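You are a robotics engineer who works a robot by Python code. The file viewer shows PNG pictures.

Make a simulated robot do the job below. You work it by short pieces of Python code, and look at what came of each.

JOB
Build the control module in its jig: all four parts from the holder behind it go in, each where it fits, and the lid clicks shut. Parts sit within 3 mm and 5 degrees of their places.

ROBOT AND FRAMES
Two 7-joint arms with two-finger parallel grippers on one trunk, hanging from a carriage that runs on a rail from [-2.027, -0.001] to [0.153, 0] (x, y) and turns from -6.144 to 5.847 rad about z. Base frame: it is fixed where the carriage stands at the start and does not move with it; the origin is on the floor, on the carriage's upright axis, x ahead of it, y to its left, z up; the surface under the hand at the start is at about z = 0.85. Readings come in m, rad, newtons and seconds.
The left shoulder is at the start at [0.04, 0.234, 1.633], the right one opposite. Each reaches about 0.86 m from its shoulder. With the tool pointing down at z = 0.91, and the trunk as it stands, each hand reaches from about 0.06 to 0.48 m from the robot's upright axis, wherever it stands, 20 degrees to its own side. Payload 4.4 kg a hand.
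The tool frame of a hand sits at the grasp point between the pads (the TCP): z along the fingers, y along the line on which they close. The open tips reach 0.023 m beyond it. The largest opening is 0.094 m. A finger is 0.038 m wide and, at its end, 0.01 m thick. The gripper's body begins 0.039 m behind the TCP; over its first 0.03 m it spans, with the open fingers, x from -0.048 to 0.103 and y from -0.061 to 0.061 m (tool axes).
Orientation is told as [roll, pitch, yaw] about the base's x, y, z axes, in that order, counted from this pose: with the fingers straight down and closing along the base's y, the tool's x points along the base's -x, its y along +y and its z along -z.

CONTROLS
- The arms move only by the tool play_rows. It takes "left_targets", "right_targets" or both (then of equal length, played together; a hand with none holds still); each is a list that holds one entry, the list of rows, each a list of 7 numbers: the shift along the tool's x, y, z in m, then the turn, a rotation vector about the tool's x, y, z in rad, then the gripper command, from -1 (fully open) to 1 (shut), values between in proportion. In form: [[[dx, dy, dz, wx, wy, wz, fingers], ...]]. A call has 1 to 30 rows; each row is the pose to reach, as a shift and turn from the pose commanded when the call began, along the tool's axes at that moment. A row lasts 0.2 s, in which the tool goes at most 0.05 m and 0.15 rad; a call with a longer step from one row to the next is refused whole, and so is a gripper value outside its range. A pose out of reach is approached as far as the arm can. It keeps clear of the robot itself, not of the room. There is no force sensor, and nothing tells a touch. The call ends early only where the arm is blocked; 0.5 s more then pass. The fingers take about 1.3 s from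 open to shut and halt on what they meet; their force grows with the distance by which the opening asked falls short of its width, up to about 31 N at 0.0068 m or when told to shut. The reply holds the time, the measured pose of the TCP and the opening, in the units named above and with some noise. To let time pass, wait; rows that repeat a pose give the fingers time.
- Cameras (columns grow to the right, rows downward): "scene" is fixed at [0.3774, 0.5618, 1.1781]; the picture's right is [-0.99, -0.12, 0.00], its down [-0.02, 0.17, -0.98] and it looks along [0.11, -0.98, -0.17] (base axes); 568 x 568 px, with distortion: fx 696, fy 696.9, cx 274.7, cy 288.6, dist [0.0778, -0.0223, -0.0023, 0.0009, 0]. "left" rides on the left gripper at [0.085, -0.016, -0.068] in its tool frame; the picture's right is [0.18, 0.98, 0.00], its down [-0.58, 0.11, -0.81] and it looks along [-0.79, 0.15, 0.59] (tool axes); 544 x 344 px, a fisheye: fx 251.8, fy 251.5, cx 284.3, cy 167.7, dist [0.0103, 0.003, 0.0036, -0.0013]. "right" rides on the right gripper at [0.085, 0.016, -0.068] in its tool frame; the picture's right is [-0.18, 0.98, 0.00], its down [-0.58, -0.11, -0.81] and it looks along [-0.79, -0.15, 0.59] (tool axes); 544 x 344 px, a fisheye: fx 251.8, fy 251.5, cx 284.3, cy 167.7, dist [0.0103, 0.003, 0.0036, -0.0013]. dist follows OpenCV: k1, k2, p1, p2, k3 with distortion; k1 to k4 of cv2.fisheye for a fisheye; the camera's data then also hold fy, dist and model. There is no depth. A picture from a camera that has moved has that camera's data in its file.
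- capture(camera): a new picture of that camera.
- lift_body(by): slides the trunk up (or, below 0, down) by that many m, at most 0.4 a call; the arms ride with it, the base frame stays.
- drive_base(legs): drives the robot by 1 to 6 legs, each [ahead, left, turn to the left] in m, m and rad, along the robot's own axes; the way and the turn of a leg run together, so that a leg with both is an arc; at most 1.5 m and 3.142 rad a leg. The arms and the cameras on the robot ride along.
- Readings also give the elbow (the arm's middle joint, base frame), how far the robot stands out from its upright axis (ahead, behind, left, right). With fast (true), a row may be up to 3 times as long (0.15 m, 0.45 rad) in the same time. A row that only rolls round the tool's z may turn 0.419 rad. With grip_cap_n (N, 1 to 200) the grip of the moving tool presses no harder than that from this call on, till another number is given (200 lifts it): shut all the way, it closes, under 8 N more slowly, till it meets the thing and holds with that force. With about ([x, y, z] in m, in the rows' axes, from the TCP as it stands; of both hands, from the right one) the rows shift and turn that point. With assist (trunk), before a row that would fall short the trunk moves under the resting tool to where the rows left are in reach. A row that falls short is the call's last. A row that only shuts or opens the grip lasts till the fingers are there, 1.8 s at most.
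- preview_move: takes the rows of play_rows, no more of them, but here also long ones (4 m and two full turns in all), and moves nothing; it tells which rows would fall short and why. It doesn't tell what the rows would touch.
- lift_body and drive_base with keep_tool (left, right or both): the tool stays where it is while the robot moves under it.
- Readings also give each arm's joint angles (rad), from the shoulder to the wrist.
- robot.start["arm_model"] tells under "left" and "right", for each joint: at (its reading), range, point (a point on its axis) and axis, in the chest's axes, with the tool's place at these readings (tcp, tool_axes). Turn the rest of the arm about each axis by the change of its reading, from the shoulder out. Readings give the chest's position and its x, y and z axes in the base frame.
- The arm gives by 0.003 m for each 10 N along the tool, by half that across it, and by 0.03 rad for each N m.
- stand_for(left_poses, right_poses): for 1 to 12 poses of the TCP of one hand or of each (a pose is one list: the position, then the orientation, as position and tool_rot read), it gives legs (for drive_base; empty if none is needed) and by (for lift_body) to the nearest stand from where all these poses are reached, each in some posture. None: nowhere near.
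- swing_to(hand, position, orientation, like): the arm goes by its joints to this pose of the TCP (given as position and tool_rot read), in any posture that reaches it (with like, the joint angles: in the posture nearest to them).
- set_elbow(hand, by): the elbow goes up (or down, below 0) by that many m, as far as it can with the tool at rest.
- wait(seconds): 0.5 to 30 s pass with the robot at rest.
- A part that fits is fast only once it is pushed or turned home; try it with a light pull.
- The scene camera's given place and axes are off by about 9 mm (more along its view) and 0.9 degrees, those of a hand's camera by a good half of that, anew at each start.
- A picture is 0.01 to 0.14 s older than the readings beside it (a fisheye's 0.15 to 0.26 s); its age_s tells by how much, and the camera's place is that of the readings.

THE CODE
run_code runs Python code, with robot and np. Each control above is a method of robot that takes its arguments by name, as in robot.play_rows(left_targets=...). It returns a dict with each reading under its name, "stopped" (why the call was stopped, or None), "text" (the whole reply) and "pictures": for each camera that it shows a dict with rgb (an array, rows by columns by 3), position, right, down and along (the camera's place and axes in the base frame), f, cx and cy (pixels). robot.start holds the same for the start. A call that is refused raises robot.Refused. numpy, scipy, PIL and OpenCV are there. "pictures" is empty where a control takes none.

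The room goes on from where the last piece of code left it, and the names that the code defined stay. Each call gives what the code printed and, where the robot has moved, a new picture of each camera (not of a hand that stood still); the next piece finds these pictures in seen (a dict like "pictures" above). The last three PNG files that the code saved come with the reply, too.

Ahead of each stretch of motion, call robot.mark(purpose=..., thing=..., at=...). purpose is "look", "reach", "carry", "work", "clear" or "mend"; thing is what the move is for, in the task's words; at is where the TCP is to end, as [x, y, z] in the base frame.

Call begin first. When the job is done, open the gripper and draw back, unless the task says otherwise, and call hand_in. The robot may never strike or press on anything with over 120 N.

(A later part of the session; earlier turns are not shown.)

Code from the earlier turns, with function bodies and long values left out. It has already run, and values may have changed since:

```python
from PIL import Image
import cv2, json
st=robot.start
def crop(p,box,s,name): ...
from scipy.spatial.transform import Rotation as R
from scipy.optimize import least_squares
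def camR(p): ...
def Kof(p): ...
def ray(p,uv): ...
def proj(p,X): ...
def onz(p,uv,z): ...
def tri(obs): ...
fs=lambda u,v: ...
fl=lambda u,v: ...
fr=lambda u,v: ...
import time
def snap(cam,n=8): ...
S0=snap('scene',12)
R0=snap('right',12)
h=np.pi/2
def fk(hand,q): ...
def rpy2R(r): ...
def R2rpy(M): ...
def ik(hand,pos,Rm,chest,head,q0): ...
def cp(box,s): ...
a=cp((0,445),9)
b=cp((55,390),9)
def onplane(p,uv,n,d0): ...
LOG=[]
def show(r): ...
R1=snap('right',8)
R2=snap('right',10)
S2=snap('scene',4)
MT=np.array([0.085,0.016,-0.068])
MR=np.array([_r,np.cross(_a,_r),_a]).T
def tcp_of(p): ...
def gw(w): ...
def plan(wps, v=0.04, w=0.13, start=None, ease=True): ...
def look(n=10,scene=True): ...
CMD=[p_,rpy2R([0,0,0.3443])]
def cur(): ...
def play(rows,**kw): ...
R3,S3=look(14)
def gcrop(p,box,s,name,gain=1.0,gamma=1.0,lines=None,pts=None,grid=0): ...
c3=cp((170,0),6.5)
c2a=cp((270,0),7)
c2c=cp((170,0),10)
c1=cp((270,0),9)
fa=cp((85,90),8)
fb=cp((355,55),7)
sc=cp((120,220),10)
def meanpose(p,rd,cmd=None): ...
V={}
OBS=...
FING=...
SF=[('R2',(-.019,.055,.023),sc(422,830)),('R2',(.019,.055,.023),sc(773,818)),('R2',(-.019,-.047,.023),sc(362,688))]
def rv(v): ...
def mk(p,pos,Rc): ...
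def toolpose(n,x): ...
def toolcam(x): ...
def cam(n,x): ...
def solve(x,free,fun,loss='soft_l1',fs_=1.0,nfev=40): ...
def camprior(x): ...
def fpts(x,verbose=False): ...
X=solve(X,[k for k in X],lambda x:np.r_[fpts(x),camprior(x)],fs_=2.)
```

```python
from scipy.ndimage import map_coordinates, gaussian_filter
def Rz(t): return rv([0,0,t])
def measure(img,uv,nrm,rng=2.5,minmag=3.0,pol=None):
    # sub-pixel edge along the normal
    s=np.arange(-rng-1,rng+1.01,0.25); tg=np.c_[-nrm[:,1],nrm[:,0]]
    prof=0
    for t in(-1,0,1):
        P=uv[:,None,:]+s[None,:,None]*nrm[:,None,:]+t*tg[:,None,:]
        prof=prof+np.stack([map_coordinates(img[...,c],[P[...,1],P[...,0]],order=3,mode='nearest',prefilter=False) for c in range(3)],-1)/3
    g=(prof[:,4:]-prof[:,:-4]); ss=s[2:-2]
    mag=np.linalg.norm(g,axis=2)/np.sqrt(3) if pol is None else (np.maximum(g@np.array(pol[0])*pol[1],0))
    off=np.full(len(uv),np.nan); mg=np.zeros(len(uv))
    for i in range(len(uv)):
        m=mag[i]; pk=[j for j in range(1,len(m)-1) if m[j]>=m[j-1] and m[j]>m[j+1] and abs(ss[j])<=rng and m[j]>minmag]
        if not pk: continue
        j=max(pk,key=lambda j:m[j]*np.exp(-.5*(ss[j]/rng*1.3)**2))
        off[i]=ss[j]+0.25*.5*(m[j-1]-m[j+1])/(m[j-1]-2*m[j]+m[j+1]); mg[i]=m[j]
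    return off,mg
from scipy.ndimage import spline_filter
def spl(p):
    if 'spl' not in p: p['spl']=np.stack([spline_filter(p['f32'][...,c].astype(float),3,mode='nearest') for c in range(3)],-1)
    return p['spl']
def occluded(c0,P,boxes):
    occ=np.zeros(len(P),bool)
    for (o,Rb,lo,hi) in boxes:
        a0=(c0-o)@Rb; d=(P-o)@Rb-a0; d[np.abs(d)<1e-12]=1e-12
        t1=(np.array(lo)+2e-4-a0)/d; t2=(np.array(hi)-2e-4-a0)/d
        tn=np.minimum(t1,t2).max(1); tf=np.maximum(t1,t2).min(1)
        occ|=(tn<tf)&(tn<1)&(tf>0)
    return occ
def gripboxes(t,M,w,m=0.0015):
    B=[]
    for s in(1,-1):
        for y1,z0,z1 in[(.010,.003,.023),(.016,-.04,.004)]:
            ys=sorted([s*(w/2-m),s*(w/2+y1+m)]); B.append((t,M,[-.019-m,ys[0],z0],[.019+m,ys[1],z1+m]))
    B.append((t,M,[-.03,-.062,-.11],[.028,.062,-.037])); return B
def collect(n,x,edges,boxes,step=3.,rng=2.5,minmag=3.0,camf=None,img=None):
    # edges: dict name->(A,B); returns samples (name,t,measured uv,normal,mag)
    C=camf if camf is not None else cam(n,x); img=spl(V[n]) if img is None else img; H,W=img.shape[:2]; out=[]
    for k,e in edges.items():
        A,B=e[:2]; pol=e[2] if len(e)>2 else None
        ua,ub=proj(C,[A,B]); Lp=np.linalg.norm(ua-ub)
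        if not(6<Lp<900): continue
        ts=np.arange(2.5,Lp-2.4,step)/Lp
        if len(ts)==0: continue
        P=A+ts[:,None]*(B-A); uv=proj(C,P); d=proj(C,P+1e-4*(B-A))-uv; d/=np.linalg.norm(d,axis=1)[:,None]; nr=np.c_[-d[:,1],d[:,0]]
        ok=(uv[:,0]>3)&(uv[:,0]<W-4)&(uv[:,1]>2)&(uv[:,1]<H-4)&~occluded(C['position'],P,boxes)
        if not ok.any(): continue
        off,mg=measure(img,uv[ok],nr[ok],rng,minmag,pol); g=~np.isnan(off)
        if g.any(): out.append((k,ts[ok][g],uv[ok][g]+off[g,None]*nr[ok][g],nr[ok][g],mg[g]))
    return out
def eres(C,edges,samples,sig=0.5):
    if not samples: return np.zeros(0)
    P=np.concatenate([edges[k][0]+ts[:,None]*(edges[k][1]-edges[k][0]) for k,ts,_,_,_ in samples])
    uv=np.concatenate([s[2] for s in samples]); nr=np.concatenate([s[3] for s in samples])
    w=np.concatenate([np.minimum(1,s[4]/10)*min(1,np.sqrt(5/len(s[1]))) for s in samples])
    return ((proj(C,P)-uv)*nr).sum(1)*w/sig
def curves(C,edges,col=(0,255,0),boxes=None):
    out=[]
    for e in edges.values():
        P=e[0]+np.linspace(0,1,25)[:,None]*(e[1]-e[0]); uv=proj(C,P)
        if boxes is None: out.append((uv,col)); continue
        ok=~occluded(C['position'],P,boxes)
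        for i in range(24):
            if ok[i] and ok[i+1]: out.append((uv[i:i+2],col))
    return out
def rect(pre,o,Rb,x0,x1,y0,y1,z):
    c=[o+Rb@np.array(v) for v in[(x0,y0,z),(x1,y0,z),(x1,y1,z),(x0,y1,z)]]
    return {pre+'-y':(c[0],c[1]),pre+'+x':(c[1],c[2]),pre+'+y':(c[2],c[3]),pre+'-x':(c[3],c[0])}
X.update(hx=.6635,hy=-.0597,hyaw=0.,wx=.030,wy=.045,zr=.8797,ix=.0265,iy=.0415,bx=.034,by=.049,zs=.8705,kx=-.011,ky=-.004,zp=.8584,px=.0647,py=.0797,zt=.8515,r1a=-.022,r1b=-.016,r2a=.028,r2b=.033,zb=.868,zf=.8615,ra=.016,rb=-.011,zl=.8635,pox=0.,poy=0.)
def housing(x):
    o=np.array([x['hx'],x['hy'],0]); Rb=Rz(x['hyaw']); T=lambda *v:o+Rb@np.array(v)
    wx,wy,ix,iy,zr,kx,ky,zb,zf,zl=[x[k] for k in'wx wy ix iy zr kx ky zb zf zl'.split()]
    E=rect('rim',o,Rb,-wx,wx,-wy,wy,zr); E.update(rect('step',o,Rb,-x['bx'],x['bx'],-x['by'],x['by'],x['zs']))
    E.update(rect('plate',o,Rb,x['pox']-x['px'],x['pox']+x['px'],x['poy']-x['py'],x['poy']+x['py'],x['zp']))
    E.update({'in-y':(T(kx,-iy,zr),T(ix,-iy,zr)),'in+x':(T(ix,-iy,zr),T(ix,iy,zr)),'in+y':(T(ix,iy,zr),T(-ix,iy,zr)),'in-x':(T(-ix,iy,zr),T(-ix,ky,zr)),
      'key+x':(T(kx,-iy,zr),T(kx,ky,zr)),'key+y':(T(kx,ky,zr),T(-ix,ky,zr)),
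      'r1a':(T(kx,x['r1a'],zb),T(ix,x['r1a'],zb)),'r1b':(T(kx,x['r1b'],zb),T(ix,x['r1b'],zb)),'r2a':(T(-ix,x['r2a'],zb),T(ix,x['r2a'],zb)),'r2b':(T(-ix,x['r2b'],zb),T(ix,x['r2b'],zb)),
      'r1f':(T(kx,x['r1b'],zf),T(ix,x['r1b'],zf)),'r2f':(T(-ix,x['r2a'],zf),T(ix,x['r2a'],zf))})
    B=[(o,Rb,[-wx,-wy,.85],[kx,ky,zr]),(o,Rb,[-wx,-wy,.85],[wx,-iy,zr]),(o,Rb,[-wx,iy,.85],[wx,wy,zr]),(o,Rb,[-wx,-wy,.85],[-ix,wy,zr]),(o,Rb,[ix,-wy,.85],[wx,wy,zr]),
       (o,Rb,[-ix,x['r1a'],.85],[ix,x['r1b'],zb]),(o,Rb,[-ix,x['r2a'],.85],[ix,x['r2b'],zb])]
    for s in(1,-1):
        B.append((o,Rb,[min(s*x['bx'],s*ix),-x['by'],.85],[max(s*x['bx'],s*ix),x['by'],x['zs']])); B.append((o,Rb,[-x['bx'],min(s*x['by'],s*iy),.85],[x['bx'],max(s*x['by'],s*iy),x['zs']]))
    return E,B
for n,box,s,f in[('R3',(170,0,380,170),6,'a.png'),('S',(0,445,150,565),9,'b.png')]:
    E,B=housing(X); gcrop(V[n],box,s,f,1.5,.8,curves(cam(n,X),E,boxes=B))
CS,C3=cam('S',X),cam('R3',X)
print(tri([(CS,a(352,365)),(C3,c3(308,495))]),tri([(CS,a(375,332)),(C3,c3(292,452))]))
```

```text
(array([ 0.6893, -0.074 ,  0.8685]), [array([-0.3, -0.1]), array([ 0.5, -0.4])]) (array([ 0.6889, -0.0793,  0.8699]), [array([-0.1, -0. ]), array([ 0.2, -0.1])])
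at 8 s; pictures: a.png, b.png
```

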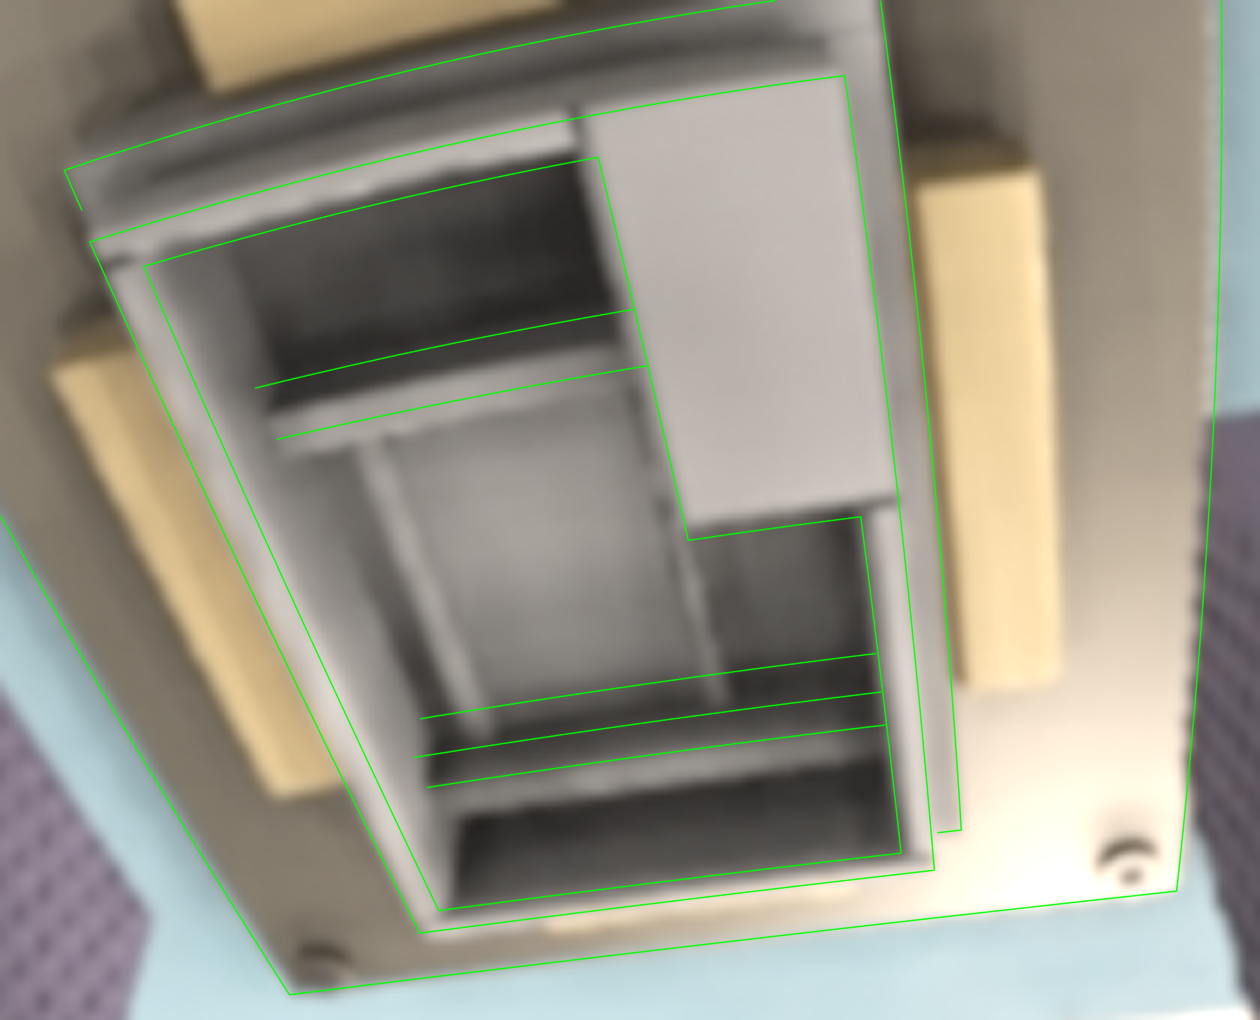

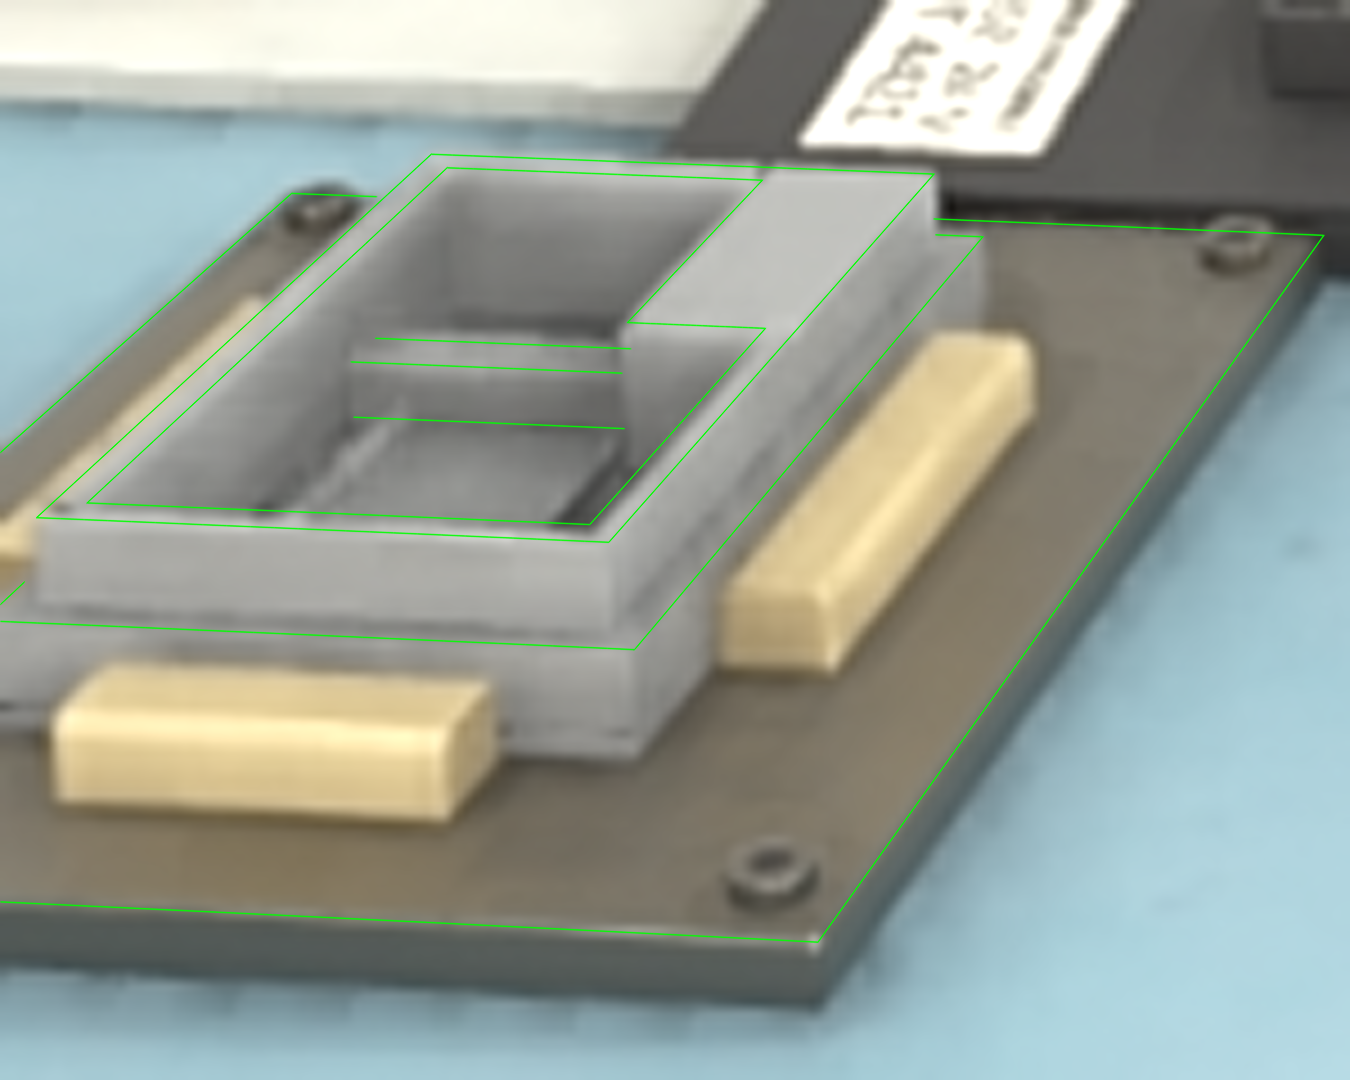

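```python
X.update(r1a=-.0196,r1b=-.0143,zb=.869,r2a=.031,r2b=.036,ix=.027,iy=.042,fw=.0187,fz=.023,fo=0.)
def fingers(x,w,t=np.zeros(3),M=np.eye(3)):
    E={}
    for s,n in((1,'P'),(-1,'M')):
        y=s*(w/2+x['fo']); T=lambda *v:t+M@np.array(v)
        E['tip'+n]=(T(x['fw'],y,x['fz']),T(-x['fw'],y,x['fz'])); E['far'+n]=(T(-x['fw'],y,x['fz']),T(-x['fw'],y,-.005))
    return E
HV=['S','R1','R2','R3']
def gb(n,x): return [] if n[0]=='S' else gripboxes(*toolpose(n,x),V[n]['w'])
def fitH(X,free,HV,it=3,rngs=(2.5,2,1.5),fv=('R3',)):
    for rng in rngs:
        E,B=housing(X); SM={n:collect(n,X,E,B+gb(n,X),rng=rng) for n in HV}
        FM={n:collect(n,X,fingers(X,V[n]['w']),[],rng=rng,camf=toolcam(X)) for n in fv}
        def fun(x):
            E,_=housing(x)
            return np.concatenate([fpts(x)*.6,camprior(x),[(x['fw']-.019)/.0005,(x['fz']-.023)/.0004,x['fo']/.0004]]+[eres(cam(n,x),E,SM[n],.5 if n in('S','R3') else .9) for n in HV]+[eres(toolcam(x),fingers(x,V[n]['w']),FM[n],.3) for n in fv])
        X=solve(X,free,fun,fs_=1.5,nfev=12)
    return X,SM
HP='hx hy hyaw wx wy zr ix iy bx by zs kx ky zp px py r1a r1b r2a r2b zb zf pox poy fw fz fo'.split()
t0=time.time()
X,SM=fitH(X,['he','sc','dR0','dR1','dR2','dR3']+list(OBS)+HP,HV)
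print(time.time()-t0)
for k in ['he','sc','dR1','dR2','dR3']: print(k,X[k]*1000,X['_sd'][k].round(1))
print({k:(round(X[k]*1000,2),round(float(X['_sd'][k][0]),2)) for k in HP})
E,B=housing(X)
gcrop(R3,(170,0,380,170),6,'a.png',1.5,.8,curves(cam('R3',X),E,boxes=B)+curves(toolcam(X),fingers(X,.094)),np.concatenate([s[2] for s in SM['R3']]))
gcrop(S0,(0,445,150,565),9,'b.png',1.5,.8,curves(cam('S',X),E,boxes=B),np.concatenate([s[2] for s in SM['S']]))
C3=cam('R3',X); CS=cam('S',X)
for z in(.861,.863): print('rails R3',z,onz(C3,[c3(385,490),c3(418,480),c3(505,797),c3(535,790),c3(765,755),c3(790,752),c3(735,600)],z)-[X['hx'],X['hy'],0]); print('rails S',onz(CS,[a(405,408),a(300,505),a(612,440),a(555,520)],z)-[X['hx'],X['hy'],0])
```

```text
14.955313920974731
he [-8.7108  4.9688  2.0657  1.4008  7.6972  7.2356] [0.4 0.4 0.4 1.9 2.4 1.3]
sc [-6.6254 -1.6751  4.9215  3.7338 -7.3451 -3.5673] [2.6 2.7 2.4 2.5 2.9 2.4]
dR1 [-0.0879  0.4063  0.0892  0.5452  0.08    0.6065] [0.4 0.5 0.5 1.  0.9 1.1]
dR2 [ 0.6167  0.2864 -0.2336  0.1946 -0.0342 -0.2137] [0.4 0.4 0.4 0.9 1.  1. ]
dR3 [-0.3054 -0.5827  0.1418 -0.1389  0.1538 -0.5285] [0.5 0.6 0.4 1.  1.  1. ]
{'hx': (np.float64(662.89), 0.52), 'hy': (np.float64(-59.38), 0.74), 'hyaw': (np.float64(6.66), 2.49), 'wx': (np.float64(30.16), 0.16), 'wy': (np.float64(45.39), 0.22), 'zr': (np.float64(878.4), 0.8), 'ix': (np.float64(26.42), 0.15), 'iy': (np.float64(43.18), 0.22), 'bx': (np.float64(34.3), 0.18), 'by': (np.float64(50.05), 0.27), 'zs': (np.float64(869.54), 0.83), 'kx': (np.float64(-10.18), 0.15), 'ky': (np.float64(-5.08), 0.19), 'zp': (np.float64(856.78), 0.86), 'px': (np.float64(64.7), 0.28), 'py': (np.float64(79.67), 0.38), 'r1a': (np.float64(-19.36), 0.2), 'r1b': (np.float64(-14.1), 0.22), 'r2a': (np.float64(32.71), 0.3), 'r2b':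 (np.float64(38.05), 0.35), 'zb': (np.float64(867.49), 0.85), 'zf': (np.float64(858.88), 0.91), 'pox': (np.float64(0.73), 0.16), 'poy': (np.float64(1.32), 0.29), 'fw': (np.float64(18.43), 0.44), 'fz': (np.float64(23.11), 0.34), 'fo': (np.float64(0.33), 0.25)}
rails R3 0.861 [[ 0.0221 -0.0093  0.861 ]
 [ 0.0187 -0.0096  0.861 ]
 [ 0.0222  0.0316  0.861 ]
 [ 0.0187  0.0312  0.861 ]
 [-0.0067  0.0311  0.861 ]
 [-0.0093  0.0311  0.861 ]
 [-0.0073  0.0104  0.861 ]]
rails S [[ 0.0214 -0.0151  0.861 ]
 [ 0.0223  0.0081  0.861 ]
 [-0.0048 -0.0101  0.861 ]
 [-0.0066  0.0085  0.861 ]]
rails R3 0.863 [[ 0.0214 -0.0104  0.863 ]
 [ 0.018  -0.0107  0.863 ]
 [ 0.0215  0.0298  0.863 ]
 [ 0.018   0.0295  0.863 ]
 [-0.0069  0.0293  0.863 ]
 [-0.0096  0.0294  0.863 ]
 [-0.0076  0.0089  0.863 ]]
rails S [[ 0.0195 -0.0112  0.863 ]
 [ 0.0204  0.0119  0.863 ]
 [-0.0066 -0.0062  0.863 ]
 [-0.0083  0.0123  0.863 ]]
at 8 s; pictures: a.png, b.png
```

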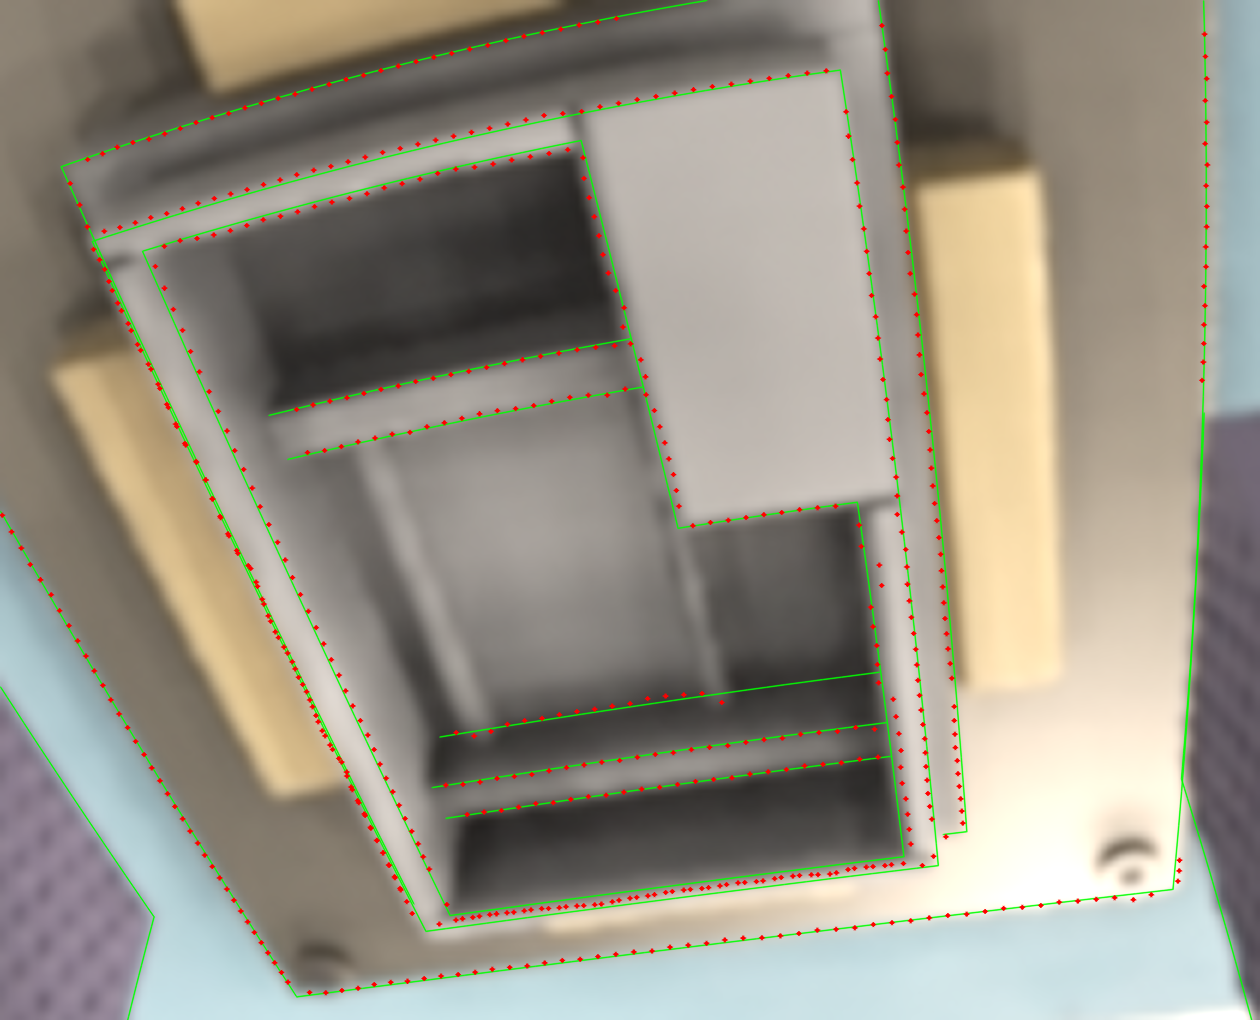

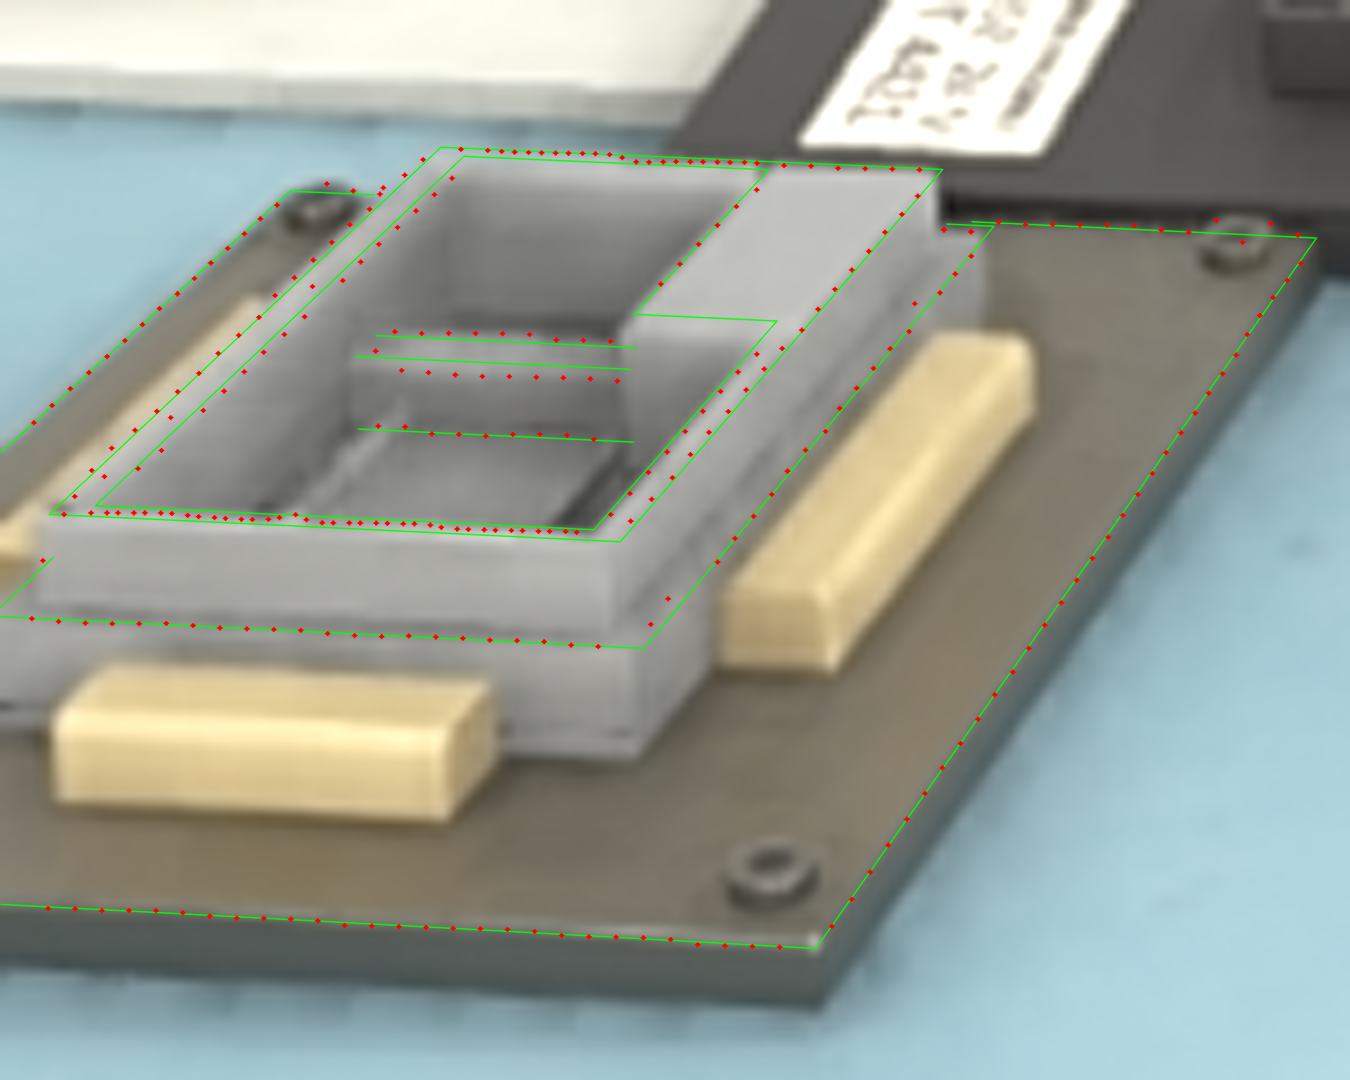

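```python
def ortho(p,C,o,ex,ey,xr,yr,res=0.0001,gain=1.4,gamma=.8,name=None,grid=0.005,lines=None):
    xs=np.arange(xr[0],xr[1],res); ys=np.arange(yr[1],yr[0],-res); gx,gy=np.meshgrid(xs,ys)
    P=np.array(o)+gx.reshape(-1,1)*np.array(ex)+gy.reshape(-1,1)*np.array(ey); uv=proj(C,P).astype(np.float32)
    im=cv2.remap(p['f32'],uv[:,0].reshape(gx.shape),uv[:,1].reshape(gx.shape),cv2.INTER_CUBIC)
    im=np.ascontiguousarray((np.clip(im*gain/255,0,1)**gamma*255).astype(np.uint8))
    if grid:
        ov=im.copy()
        for g in np.arange(np.ceil(xr[0]/grid)*grid,xr[1],grid):
            u=int(round((g-xr[0])/res)); cv2.line(ov,(u,0),(u,im.shape[0]),(255,255,0),1); cv2.putText(im,'%g'%round(g*1000),(u+2,12),0,.4,(255,0,0),1); cv2.putText(ov,'%g'%round(g*1000),(u+2,12),0,.4,(255,0,0),1)
        for g in np.arange(np.ceil(yr[0]/grid)*grid,yr[1],grid):
            v=int(round((yr[1]-g)/res)); cv2.line(ov,(0,v),(im.shape[1],v),(255,255,0),1); cv2.putText(im,'%g'%round(g*1000),(2,v-2),0,.4,(255,0,0),1); cv2.putText(ov,'%g'%round(g*1000),(2,v-2),0,.4,(255,0,0),1)
        im=cv2.addWeighted(im,.72,ov,.28,0)
    if lines:
        for ln in lines:
            ln=np.array(ln); q=np.c_[(ln[:,0]-xr[0])/res,(yr[1]-ln[:,1])/res]; cv2.polylines(im,[np.round(q*16).astype(np.int32)],False,(0,255,0),1,cv2.LINE_AA,4)
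    if name: Image.fromarray(im).save(name)
    return im
TC=toolcam(X)
ortho(R3,TC,[X['fw'],0,0],[0,1,0],[0,0,1],(.038,.075),(-.025,.03),.00007,name='a.png')
o=np.array([X['hx'],X['hy'],0]); Rb=Rz(X['hyaw'])
ortho(R3,cam('R3',X),o+[0,0,.867],Rb[:,0],Rb[:,1],(-.04,.04),(-.03,.055),.00008,1.7,name='b.png')
ortho(R2,cam('R2',X),[0,0,.862],[1,0,0],[0,1,0],(.575,.645),(-.33,-.23),.0001,1.1,1,name='c.png')
```

```text
at 8 s; pictures: a.png, b.png, c.png
```

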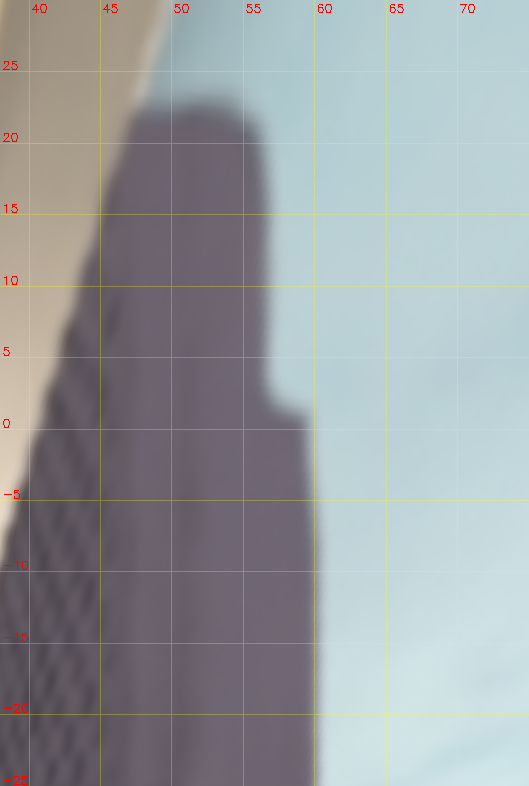

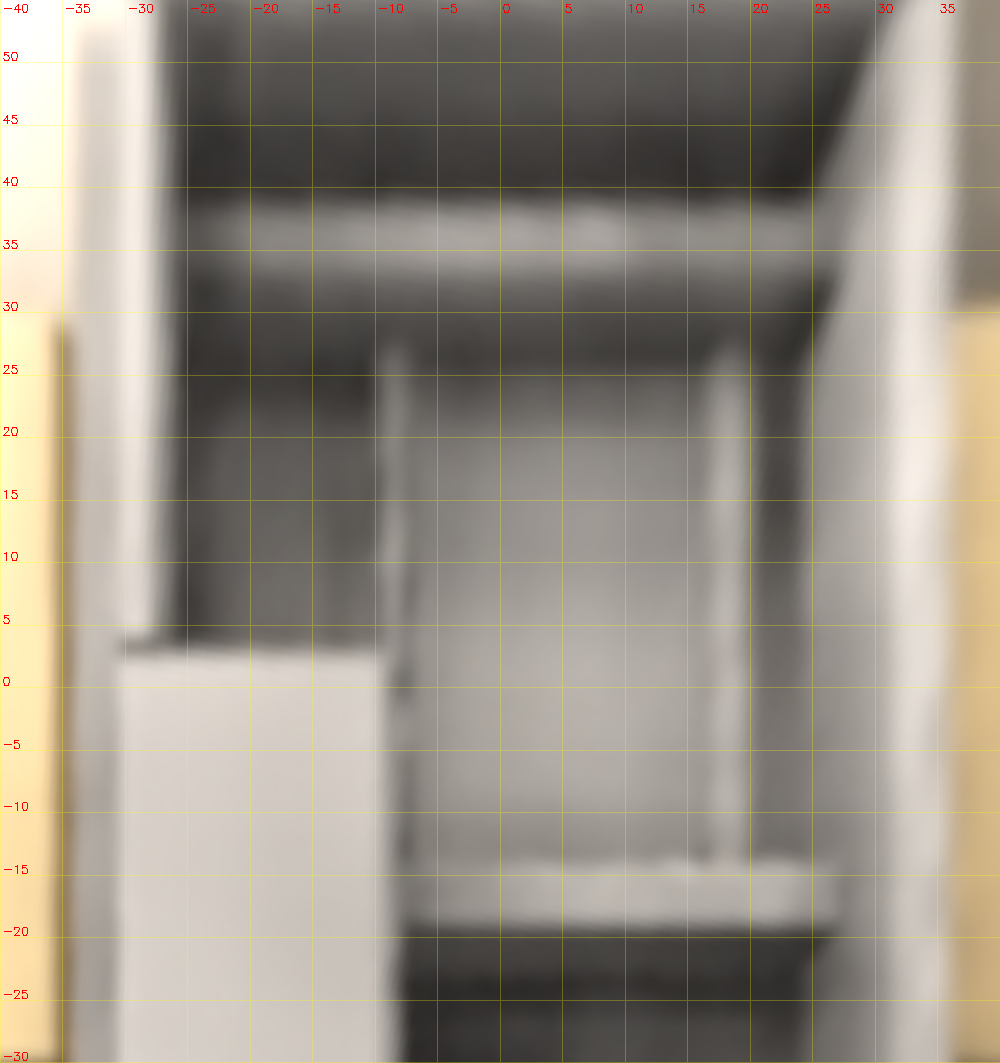

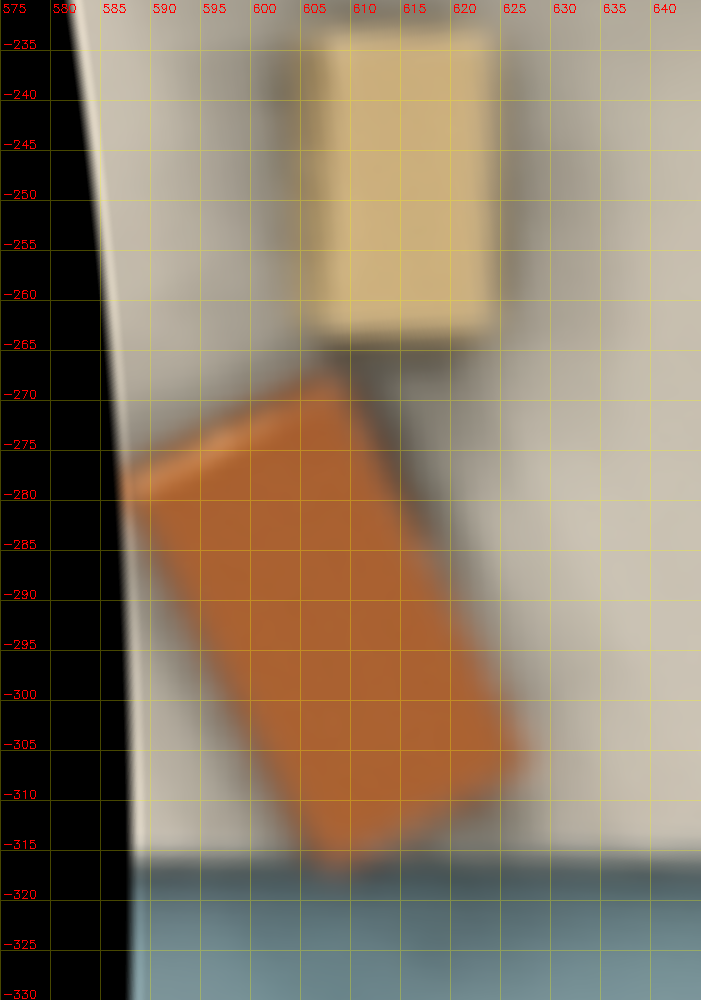

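```python
X.update(pad=np.array([.6075,-.2925,.862,0,0,.455]),padw=.0113,padl=.022)
def pose(v): return np.array(v[:3]),rv([v[3],v[4],0])@Rz(v[5])
def boxedges(pre,o,Rb,x0,x1,y0,y1,z0,z1,vert=True):
    E=rect(pre+'T',o,Rb,x0,x1,y0,y1,z1); E.update(rect(pre+'B',o,Rb,x0,x1,y0,y1,z0))
    if vert:
        for i,(u,v) in enumerate([(x0,y0),(x1,y0),(x1,y1),(x0,y1)]): E[pre+'V%d'%i]=(o+Rb@[u,v,z0],o+Rb@[u,v,z1])
    return E,[(o,Rb,[x0,y0,z0],[x1,y1,z1])]
def silhouette(C,pre,o,Rb,lo,hi):
    # names of a box's edges between a seen and an unseen face
    c=(C['position']-o)@Rb; f={'-x':c[0]<lo[0],'+x':c[0]>hi[0],'-y':c[1]<lo[1],'+y':c[1]>hi[1],'B':c[2]<lo[2],'T':c[2]>hi[2]}
    N=[pre+l+s for l in'TB' for s in('-x','+x','-y','+y') if f[l]!=f[s]]
    N+=[pre+'V%d'%i for i,(u,v) in enumerate([('-x','-y'),('+x','-y'),('+x','+y'),('-x','+y')]) if f[u]!=f[v]]
    return N
X['padt']=.006
def padm(x,key='pad'):
    o,Rb=pose(x[key]); return boxedges('p',o,Rb,-x['padw'],x['padw'],-x['padl'],x['padl'],-x['padt'],0)
def chroma(p,kind):
    k='ch'+kind
    if k not in p:
        f=p['f32'].astype(float); g={'r':f[...,0]-f[...,1],'g':f[...,1]-.5*(f[...,0]+f[...,2]),'b':f[...,2]-f[...,0]}[kind]
        g=spline_filter(g,3,mode='nearest'); p[k]=np.stack([g]*3,-1)
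    return p[k]
PED=[(np.zeros(3),np.eye(3),[.602,-.265,.85],[.619,-.235,.866])]
def fitpad(X,views,free,key='pad',flat=True,extra=PED):
    for rng in(3,2,1.5):
        E,B=padm(X,key); SM={}
        for n in views:
            N=silhouette(cam(n,X),'p',*B[0]); SM[n]=collect(n,X,{k:E[k] for k in N},B+extra+gb(n,X),rng=rng,step=2,img=chroma(V[n],'r'))
        def fun(x):
            E,_=padm(x,key)
            return np.concatenate([eres(cam(n,x),E,SM[n],.4) for n in views]+[x[key][3:5]/(.002 if flat else .2),[(x['padt']-.006)/.0005],camprior(x)])
        X=solve(X,free,fun,nfev=15)
    print(key,X[key],X['_sd'][key].round(2),'w,l,t',[round(X[k]*1000,2) for k in('padw','padl','padt')]); return X,SM
X,SM=fitpad(X,['S','R2','R0'],['pad','padw','padl','padt'])
o,Rb=pose(X['pad']); yawp=X['pad'][5]-h
pre=o+Rb@[0,-.009,0]; pre[2]=.912
rows=plan([([.635,-.25,.935],rpy2R([0,0,yawp+.35]),gw(.05)),(pre,rpy2R([0,0,yawp]),gw(.036))],w=.145); print(len(rows),pre,yawp)
print(robot.preview_move(right_targets=[rows])['text'])
```

```text
pad [ 0.6087 -0.2926  0.8618 -0.0003 -0.0001  0.4669] [ 0.16  0.17  0.26  2.03  2.   11.89] w,l,t [np.float64(11.37), np.float64(21.62), np.float64(6.32)]
20 [ 0.6127 -0.3007  0.912 ] -1.1038932702071391
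every row is in reach
at 8 s; pictures: scene
```

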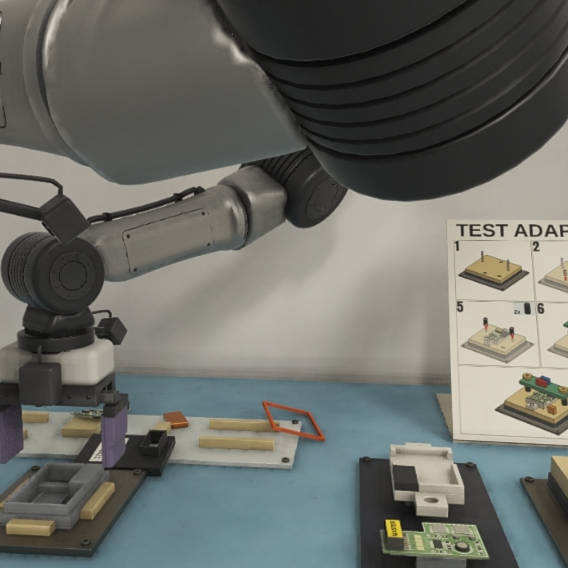

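```python
robot.mark(purpose='reach',thing='orange pad',at=[float(pre[0]),float(pre[1]),0.881])
r=play(rows)
def addview(n,cnt=12):
    p,s=look(cnt); p['t0'],p['M0']=meanpose(p,p['rd']); p['w']=p['rd']['right_grip_width']; p['cmd']=cur(); V[n]=p; X['d'+n]=np.zeros(6); V['S'+n]=s; s['hand']=n
    print(n,'mean-cmd mm',((p['t0']-CMD[0])*1000).round(1),'rot mrad',(R.from_matrix(p['M0']@CMD[1].T).as_rotvec()*1000).round(1)); return p,s
R4,S4=addview('R4')
E,B=padm(X)
gcrop(R4,(100,0,400,170),4.5,'a.png',1.2,.9,curves(cam('R4',X),E,boxes=B)+curves(toolcam(X),fingers(X,R4['w'])))
gcrop(S4,(110,330,250,450),9,'b.png',1.2,.9,curves(cam('S',X),E,boxes=B)+curves(cam('S',X),fingers(X,R4['w'],*toolpose('R4',X))))
```

```text
stopped None | t 12.0 | pos [0.6123, -0.3005, 0.9106] rot [0.001, 0.004, -1.102] w 0.0362 | elbow [0.2938, -0.3232, 1.1359] q [-0.127, 0.302, 0.236, 1.517, 0.328, -1.464, 1.204]
cmd [ 0.6127 -0.3007  0.912 ] [ 0.      0.     -1.1039] | read-cmd mm [-0.4  0.2 -1.4] cam-cmd mm [nan nan nan] chest [0.1492, 0.0004, 1.4935]
tcp [ 0.6128 -0.2984  0.911 ] [ 0.001   0.0034 -1.1019]
R4 mean-cmd mm [-0.2  1.2 -1.2] rot mrad [3.8 0.8 1.9]
at 12 s; pictures: scene, right, a.png, b.png
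```

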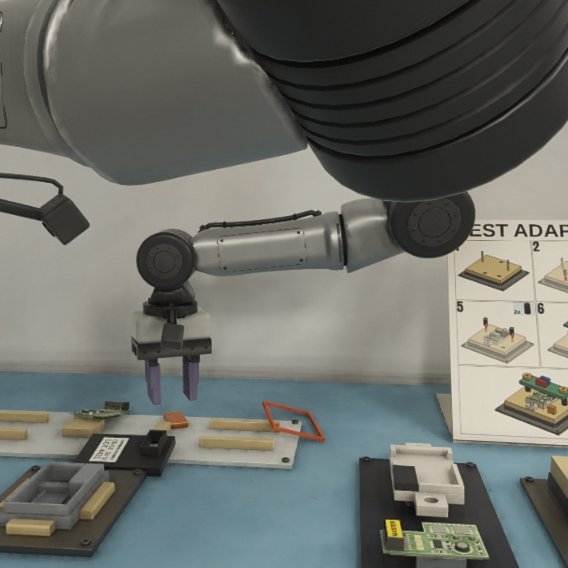

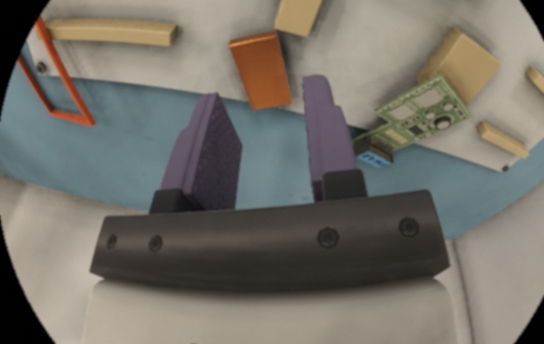

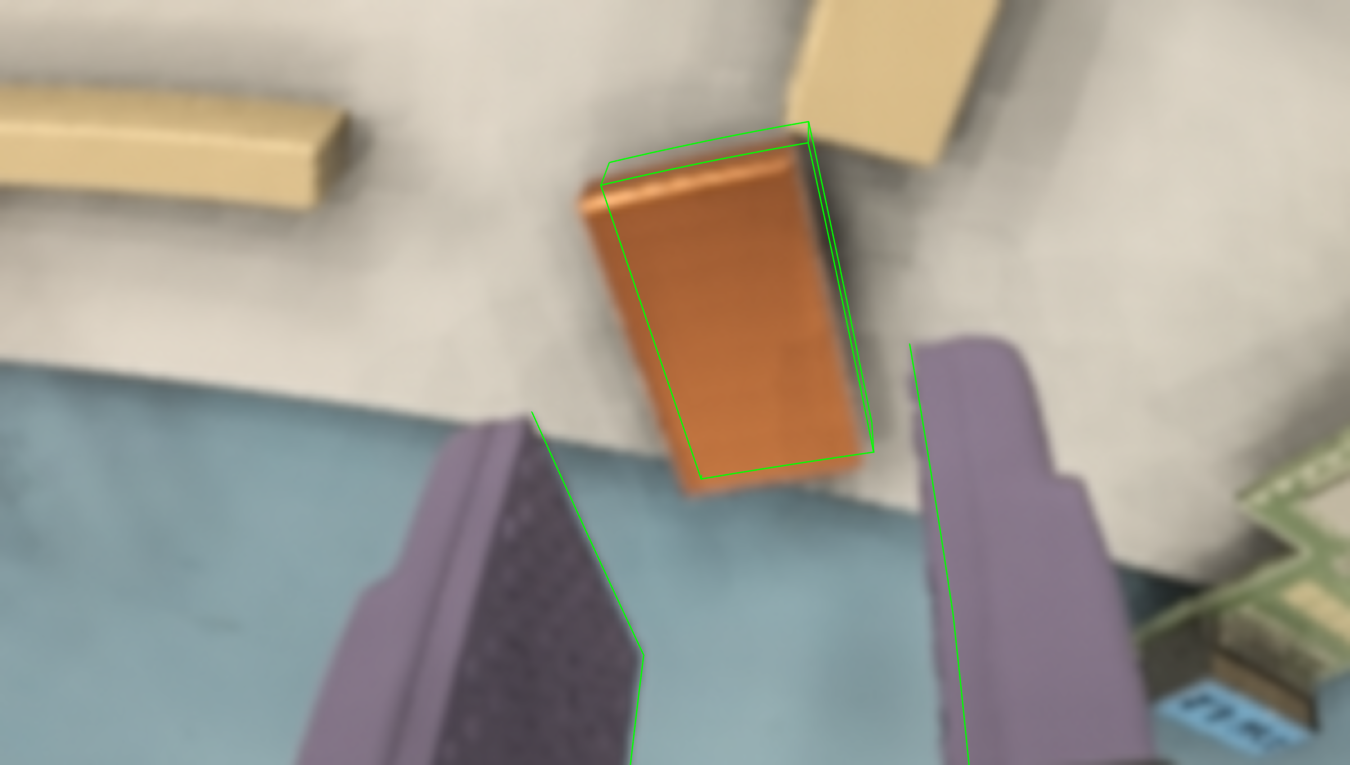

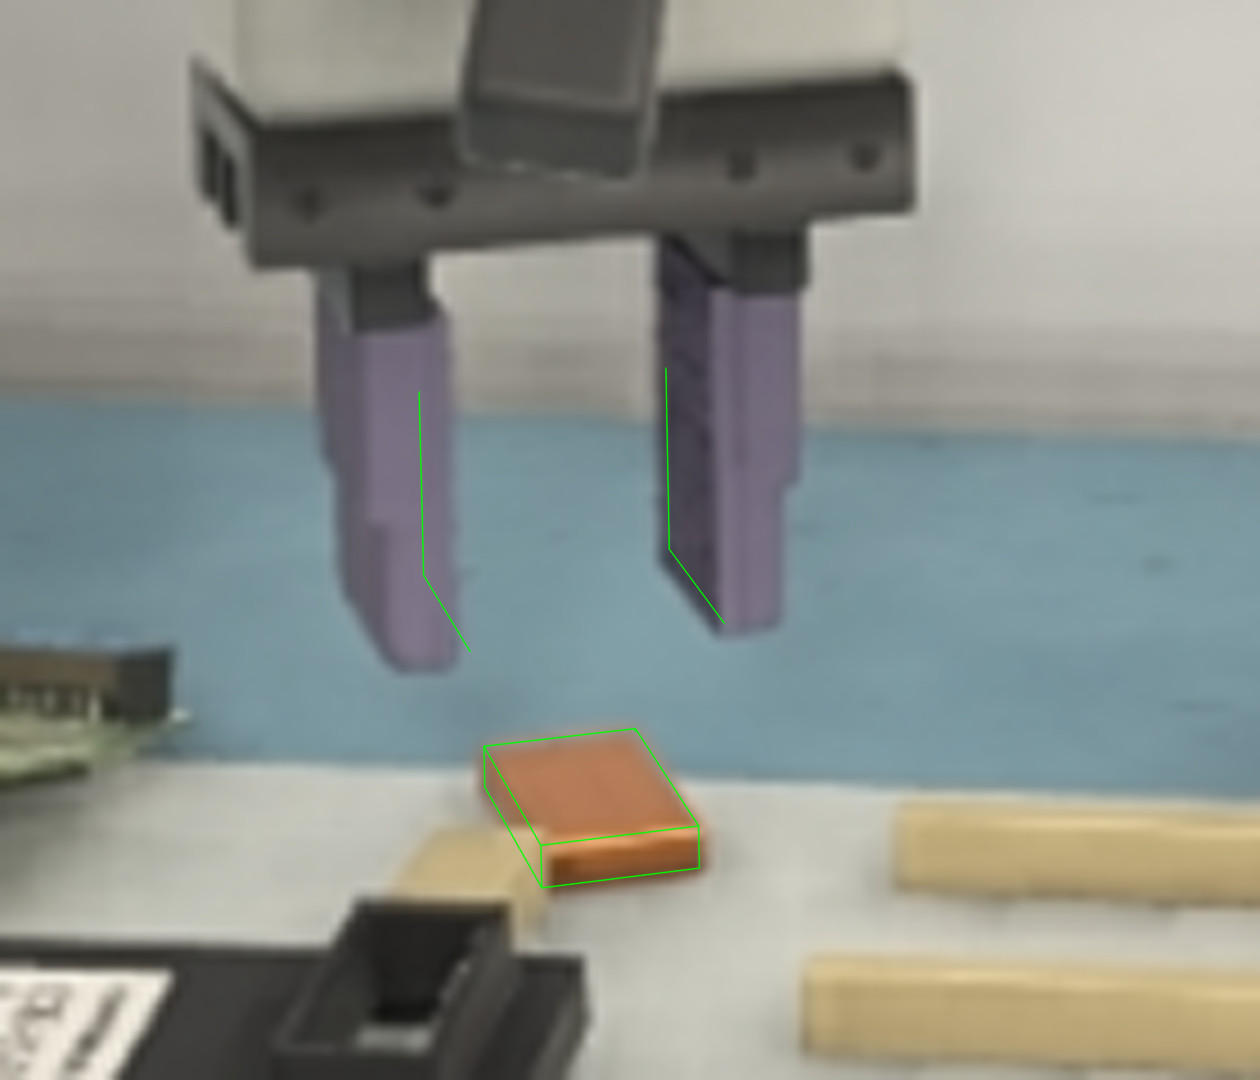

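```python
gcrop(S4,(360,170,568,460),4,'a.png',1.1); gcrop(S3,(360,170,568,460),4,'b.png',1.1)
def shift(A,B,box):
    g=lambda p:cv2.cvtColor(p['f32'][box[1]:box[3],box[0]:box[2]],cv2.COLOR_RGB2GRAY)
    w=np.eye(2,3,dtype=np.float32); cc,w=cv2.findTransformECC(g(A),g(B),w,cv2.MOTION_TRANSLATION,(3,100,1e-6),None,1); return round(cc,4),w[:,2].round(2)
print(shift(S0,S4,(485,222,566,300)),shift(S0,S4,(455,300,566,440)))
CS=cam('S',X)
bl=onz(CS,[(453,441),(567,446),(436,394)],0.85); print(bl)
print(onplane(CS,[(447,220)],[1,0,0],bl[0,0]))
print('elbow px',proj(CS,[LOG[-1]['right_elbow']]))
```

```text
(0.9989, array([ 0.  , -0.01], dtype=float32)) (0.9997, array([0., 0.], dtype=float32))
[[ 0.2529 -0.2872  0.85  ]
 [ 0.1187 -0.292   0.85  ]
 [ 0.2548 -0.4713  0.85  ]]
[[ 0.2529 -0.4464  1.1122]]
elbow px [[425.4674 207.5672]]
at 12 s; pictures: a.png, b.png
```

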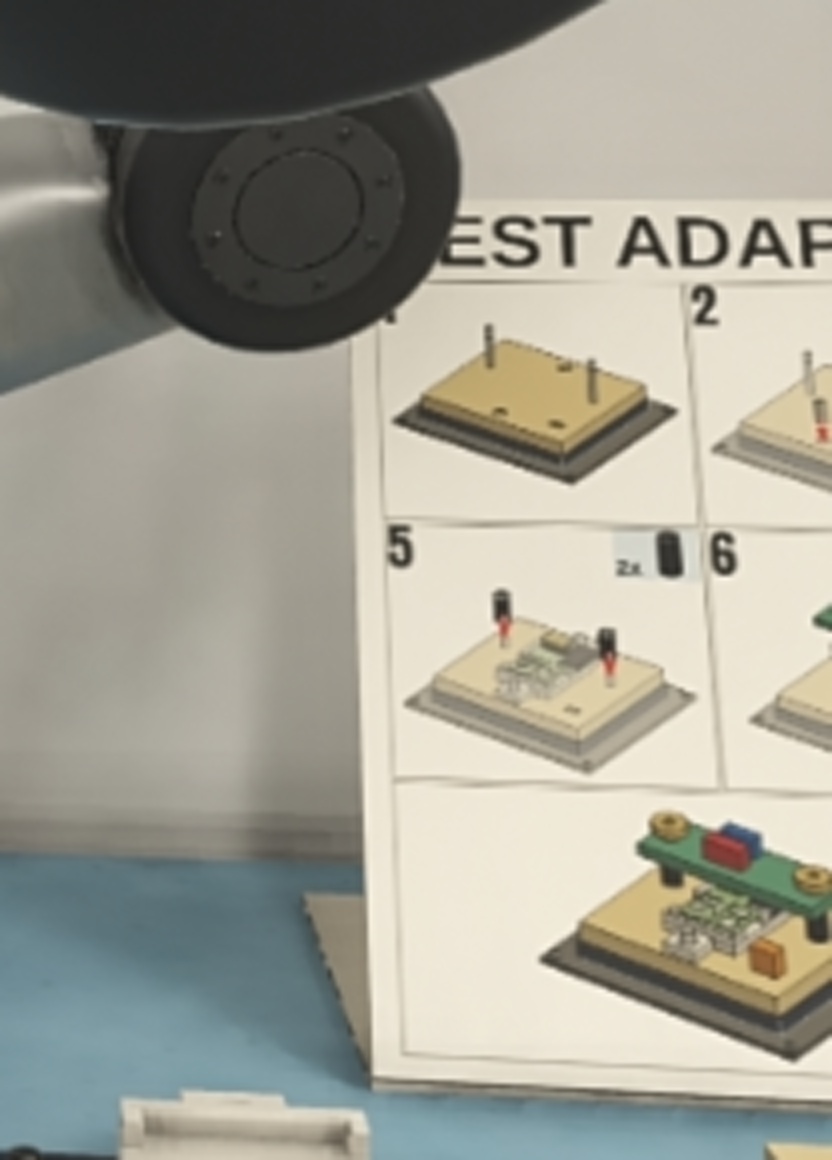

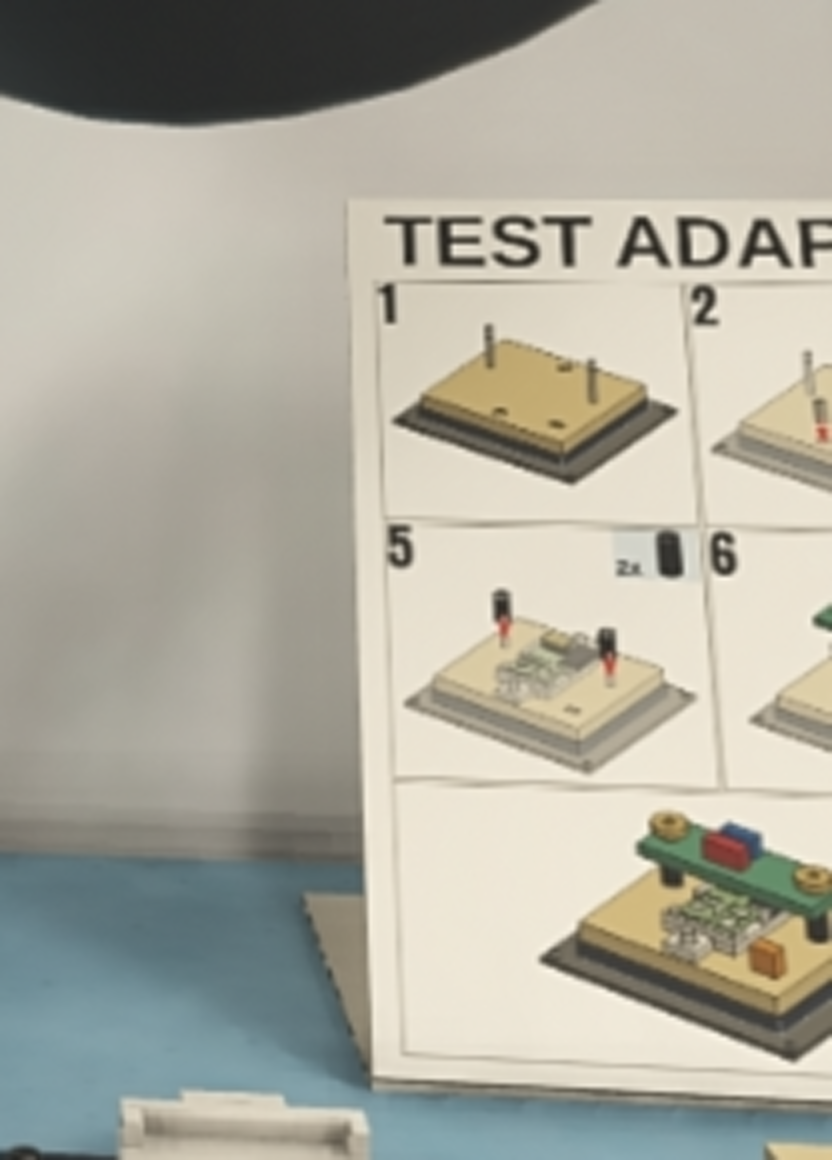

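```python
gcrop(R4,(10,10,130,135),8,'a.png',1.2,.9)
gcrop(R4,(345,20,535,180),7,'b.png',1.2,.9)
gcrop(R2,(195,110,300,180),10,'c.png',1.2,.9)
```

```text
at 12 s; pictures: a.png, b.png, c.png
```

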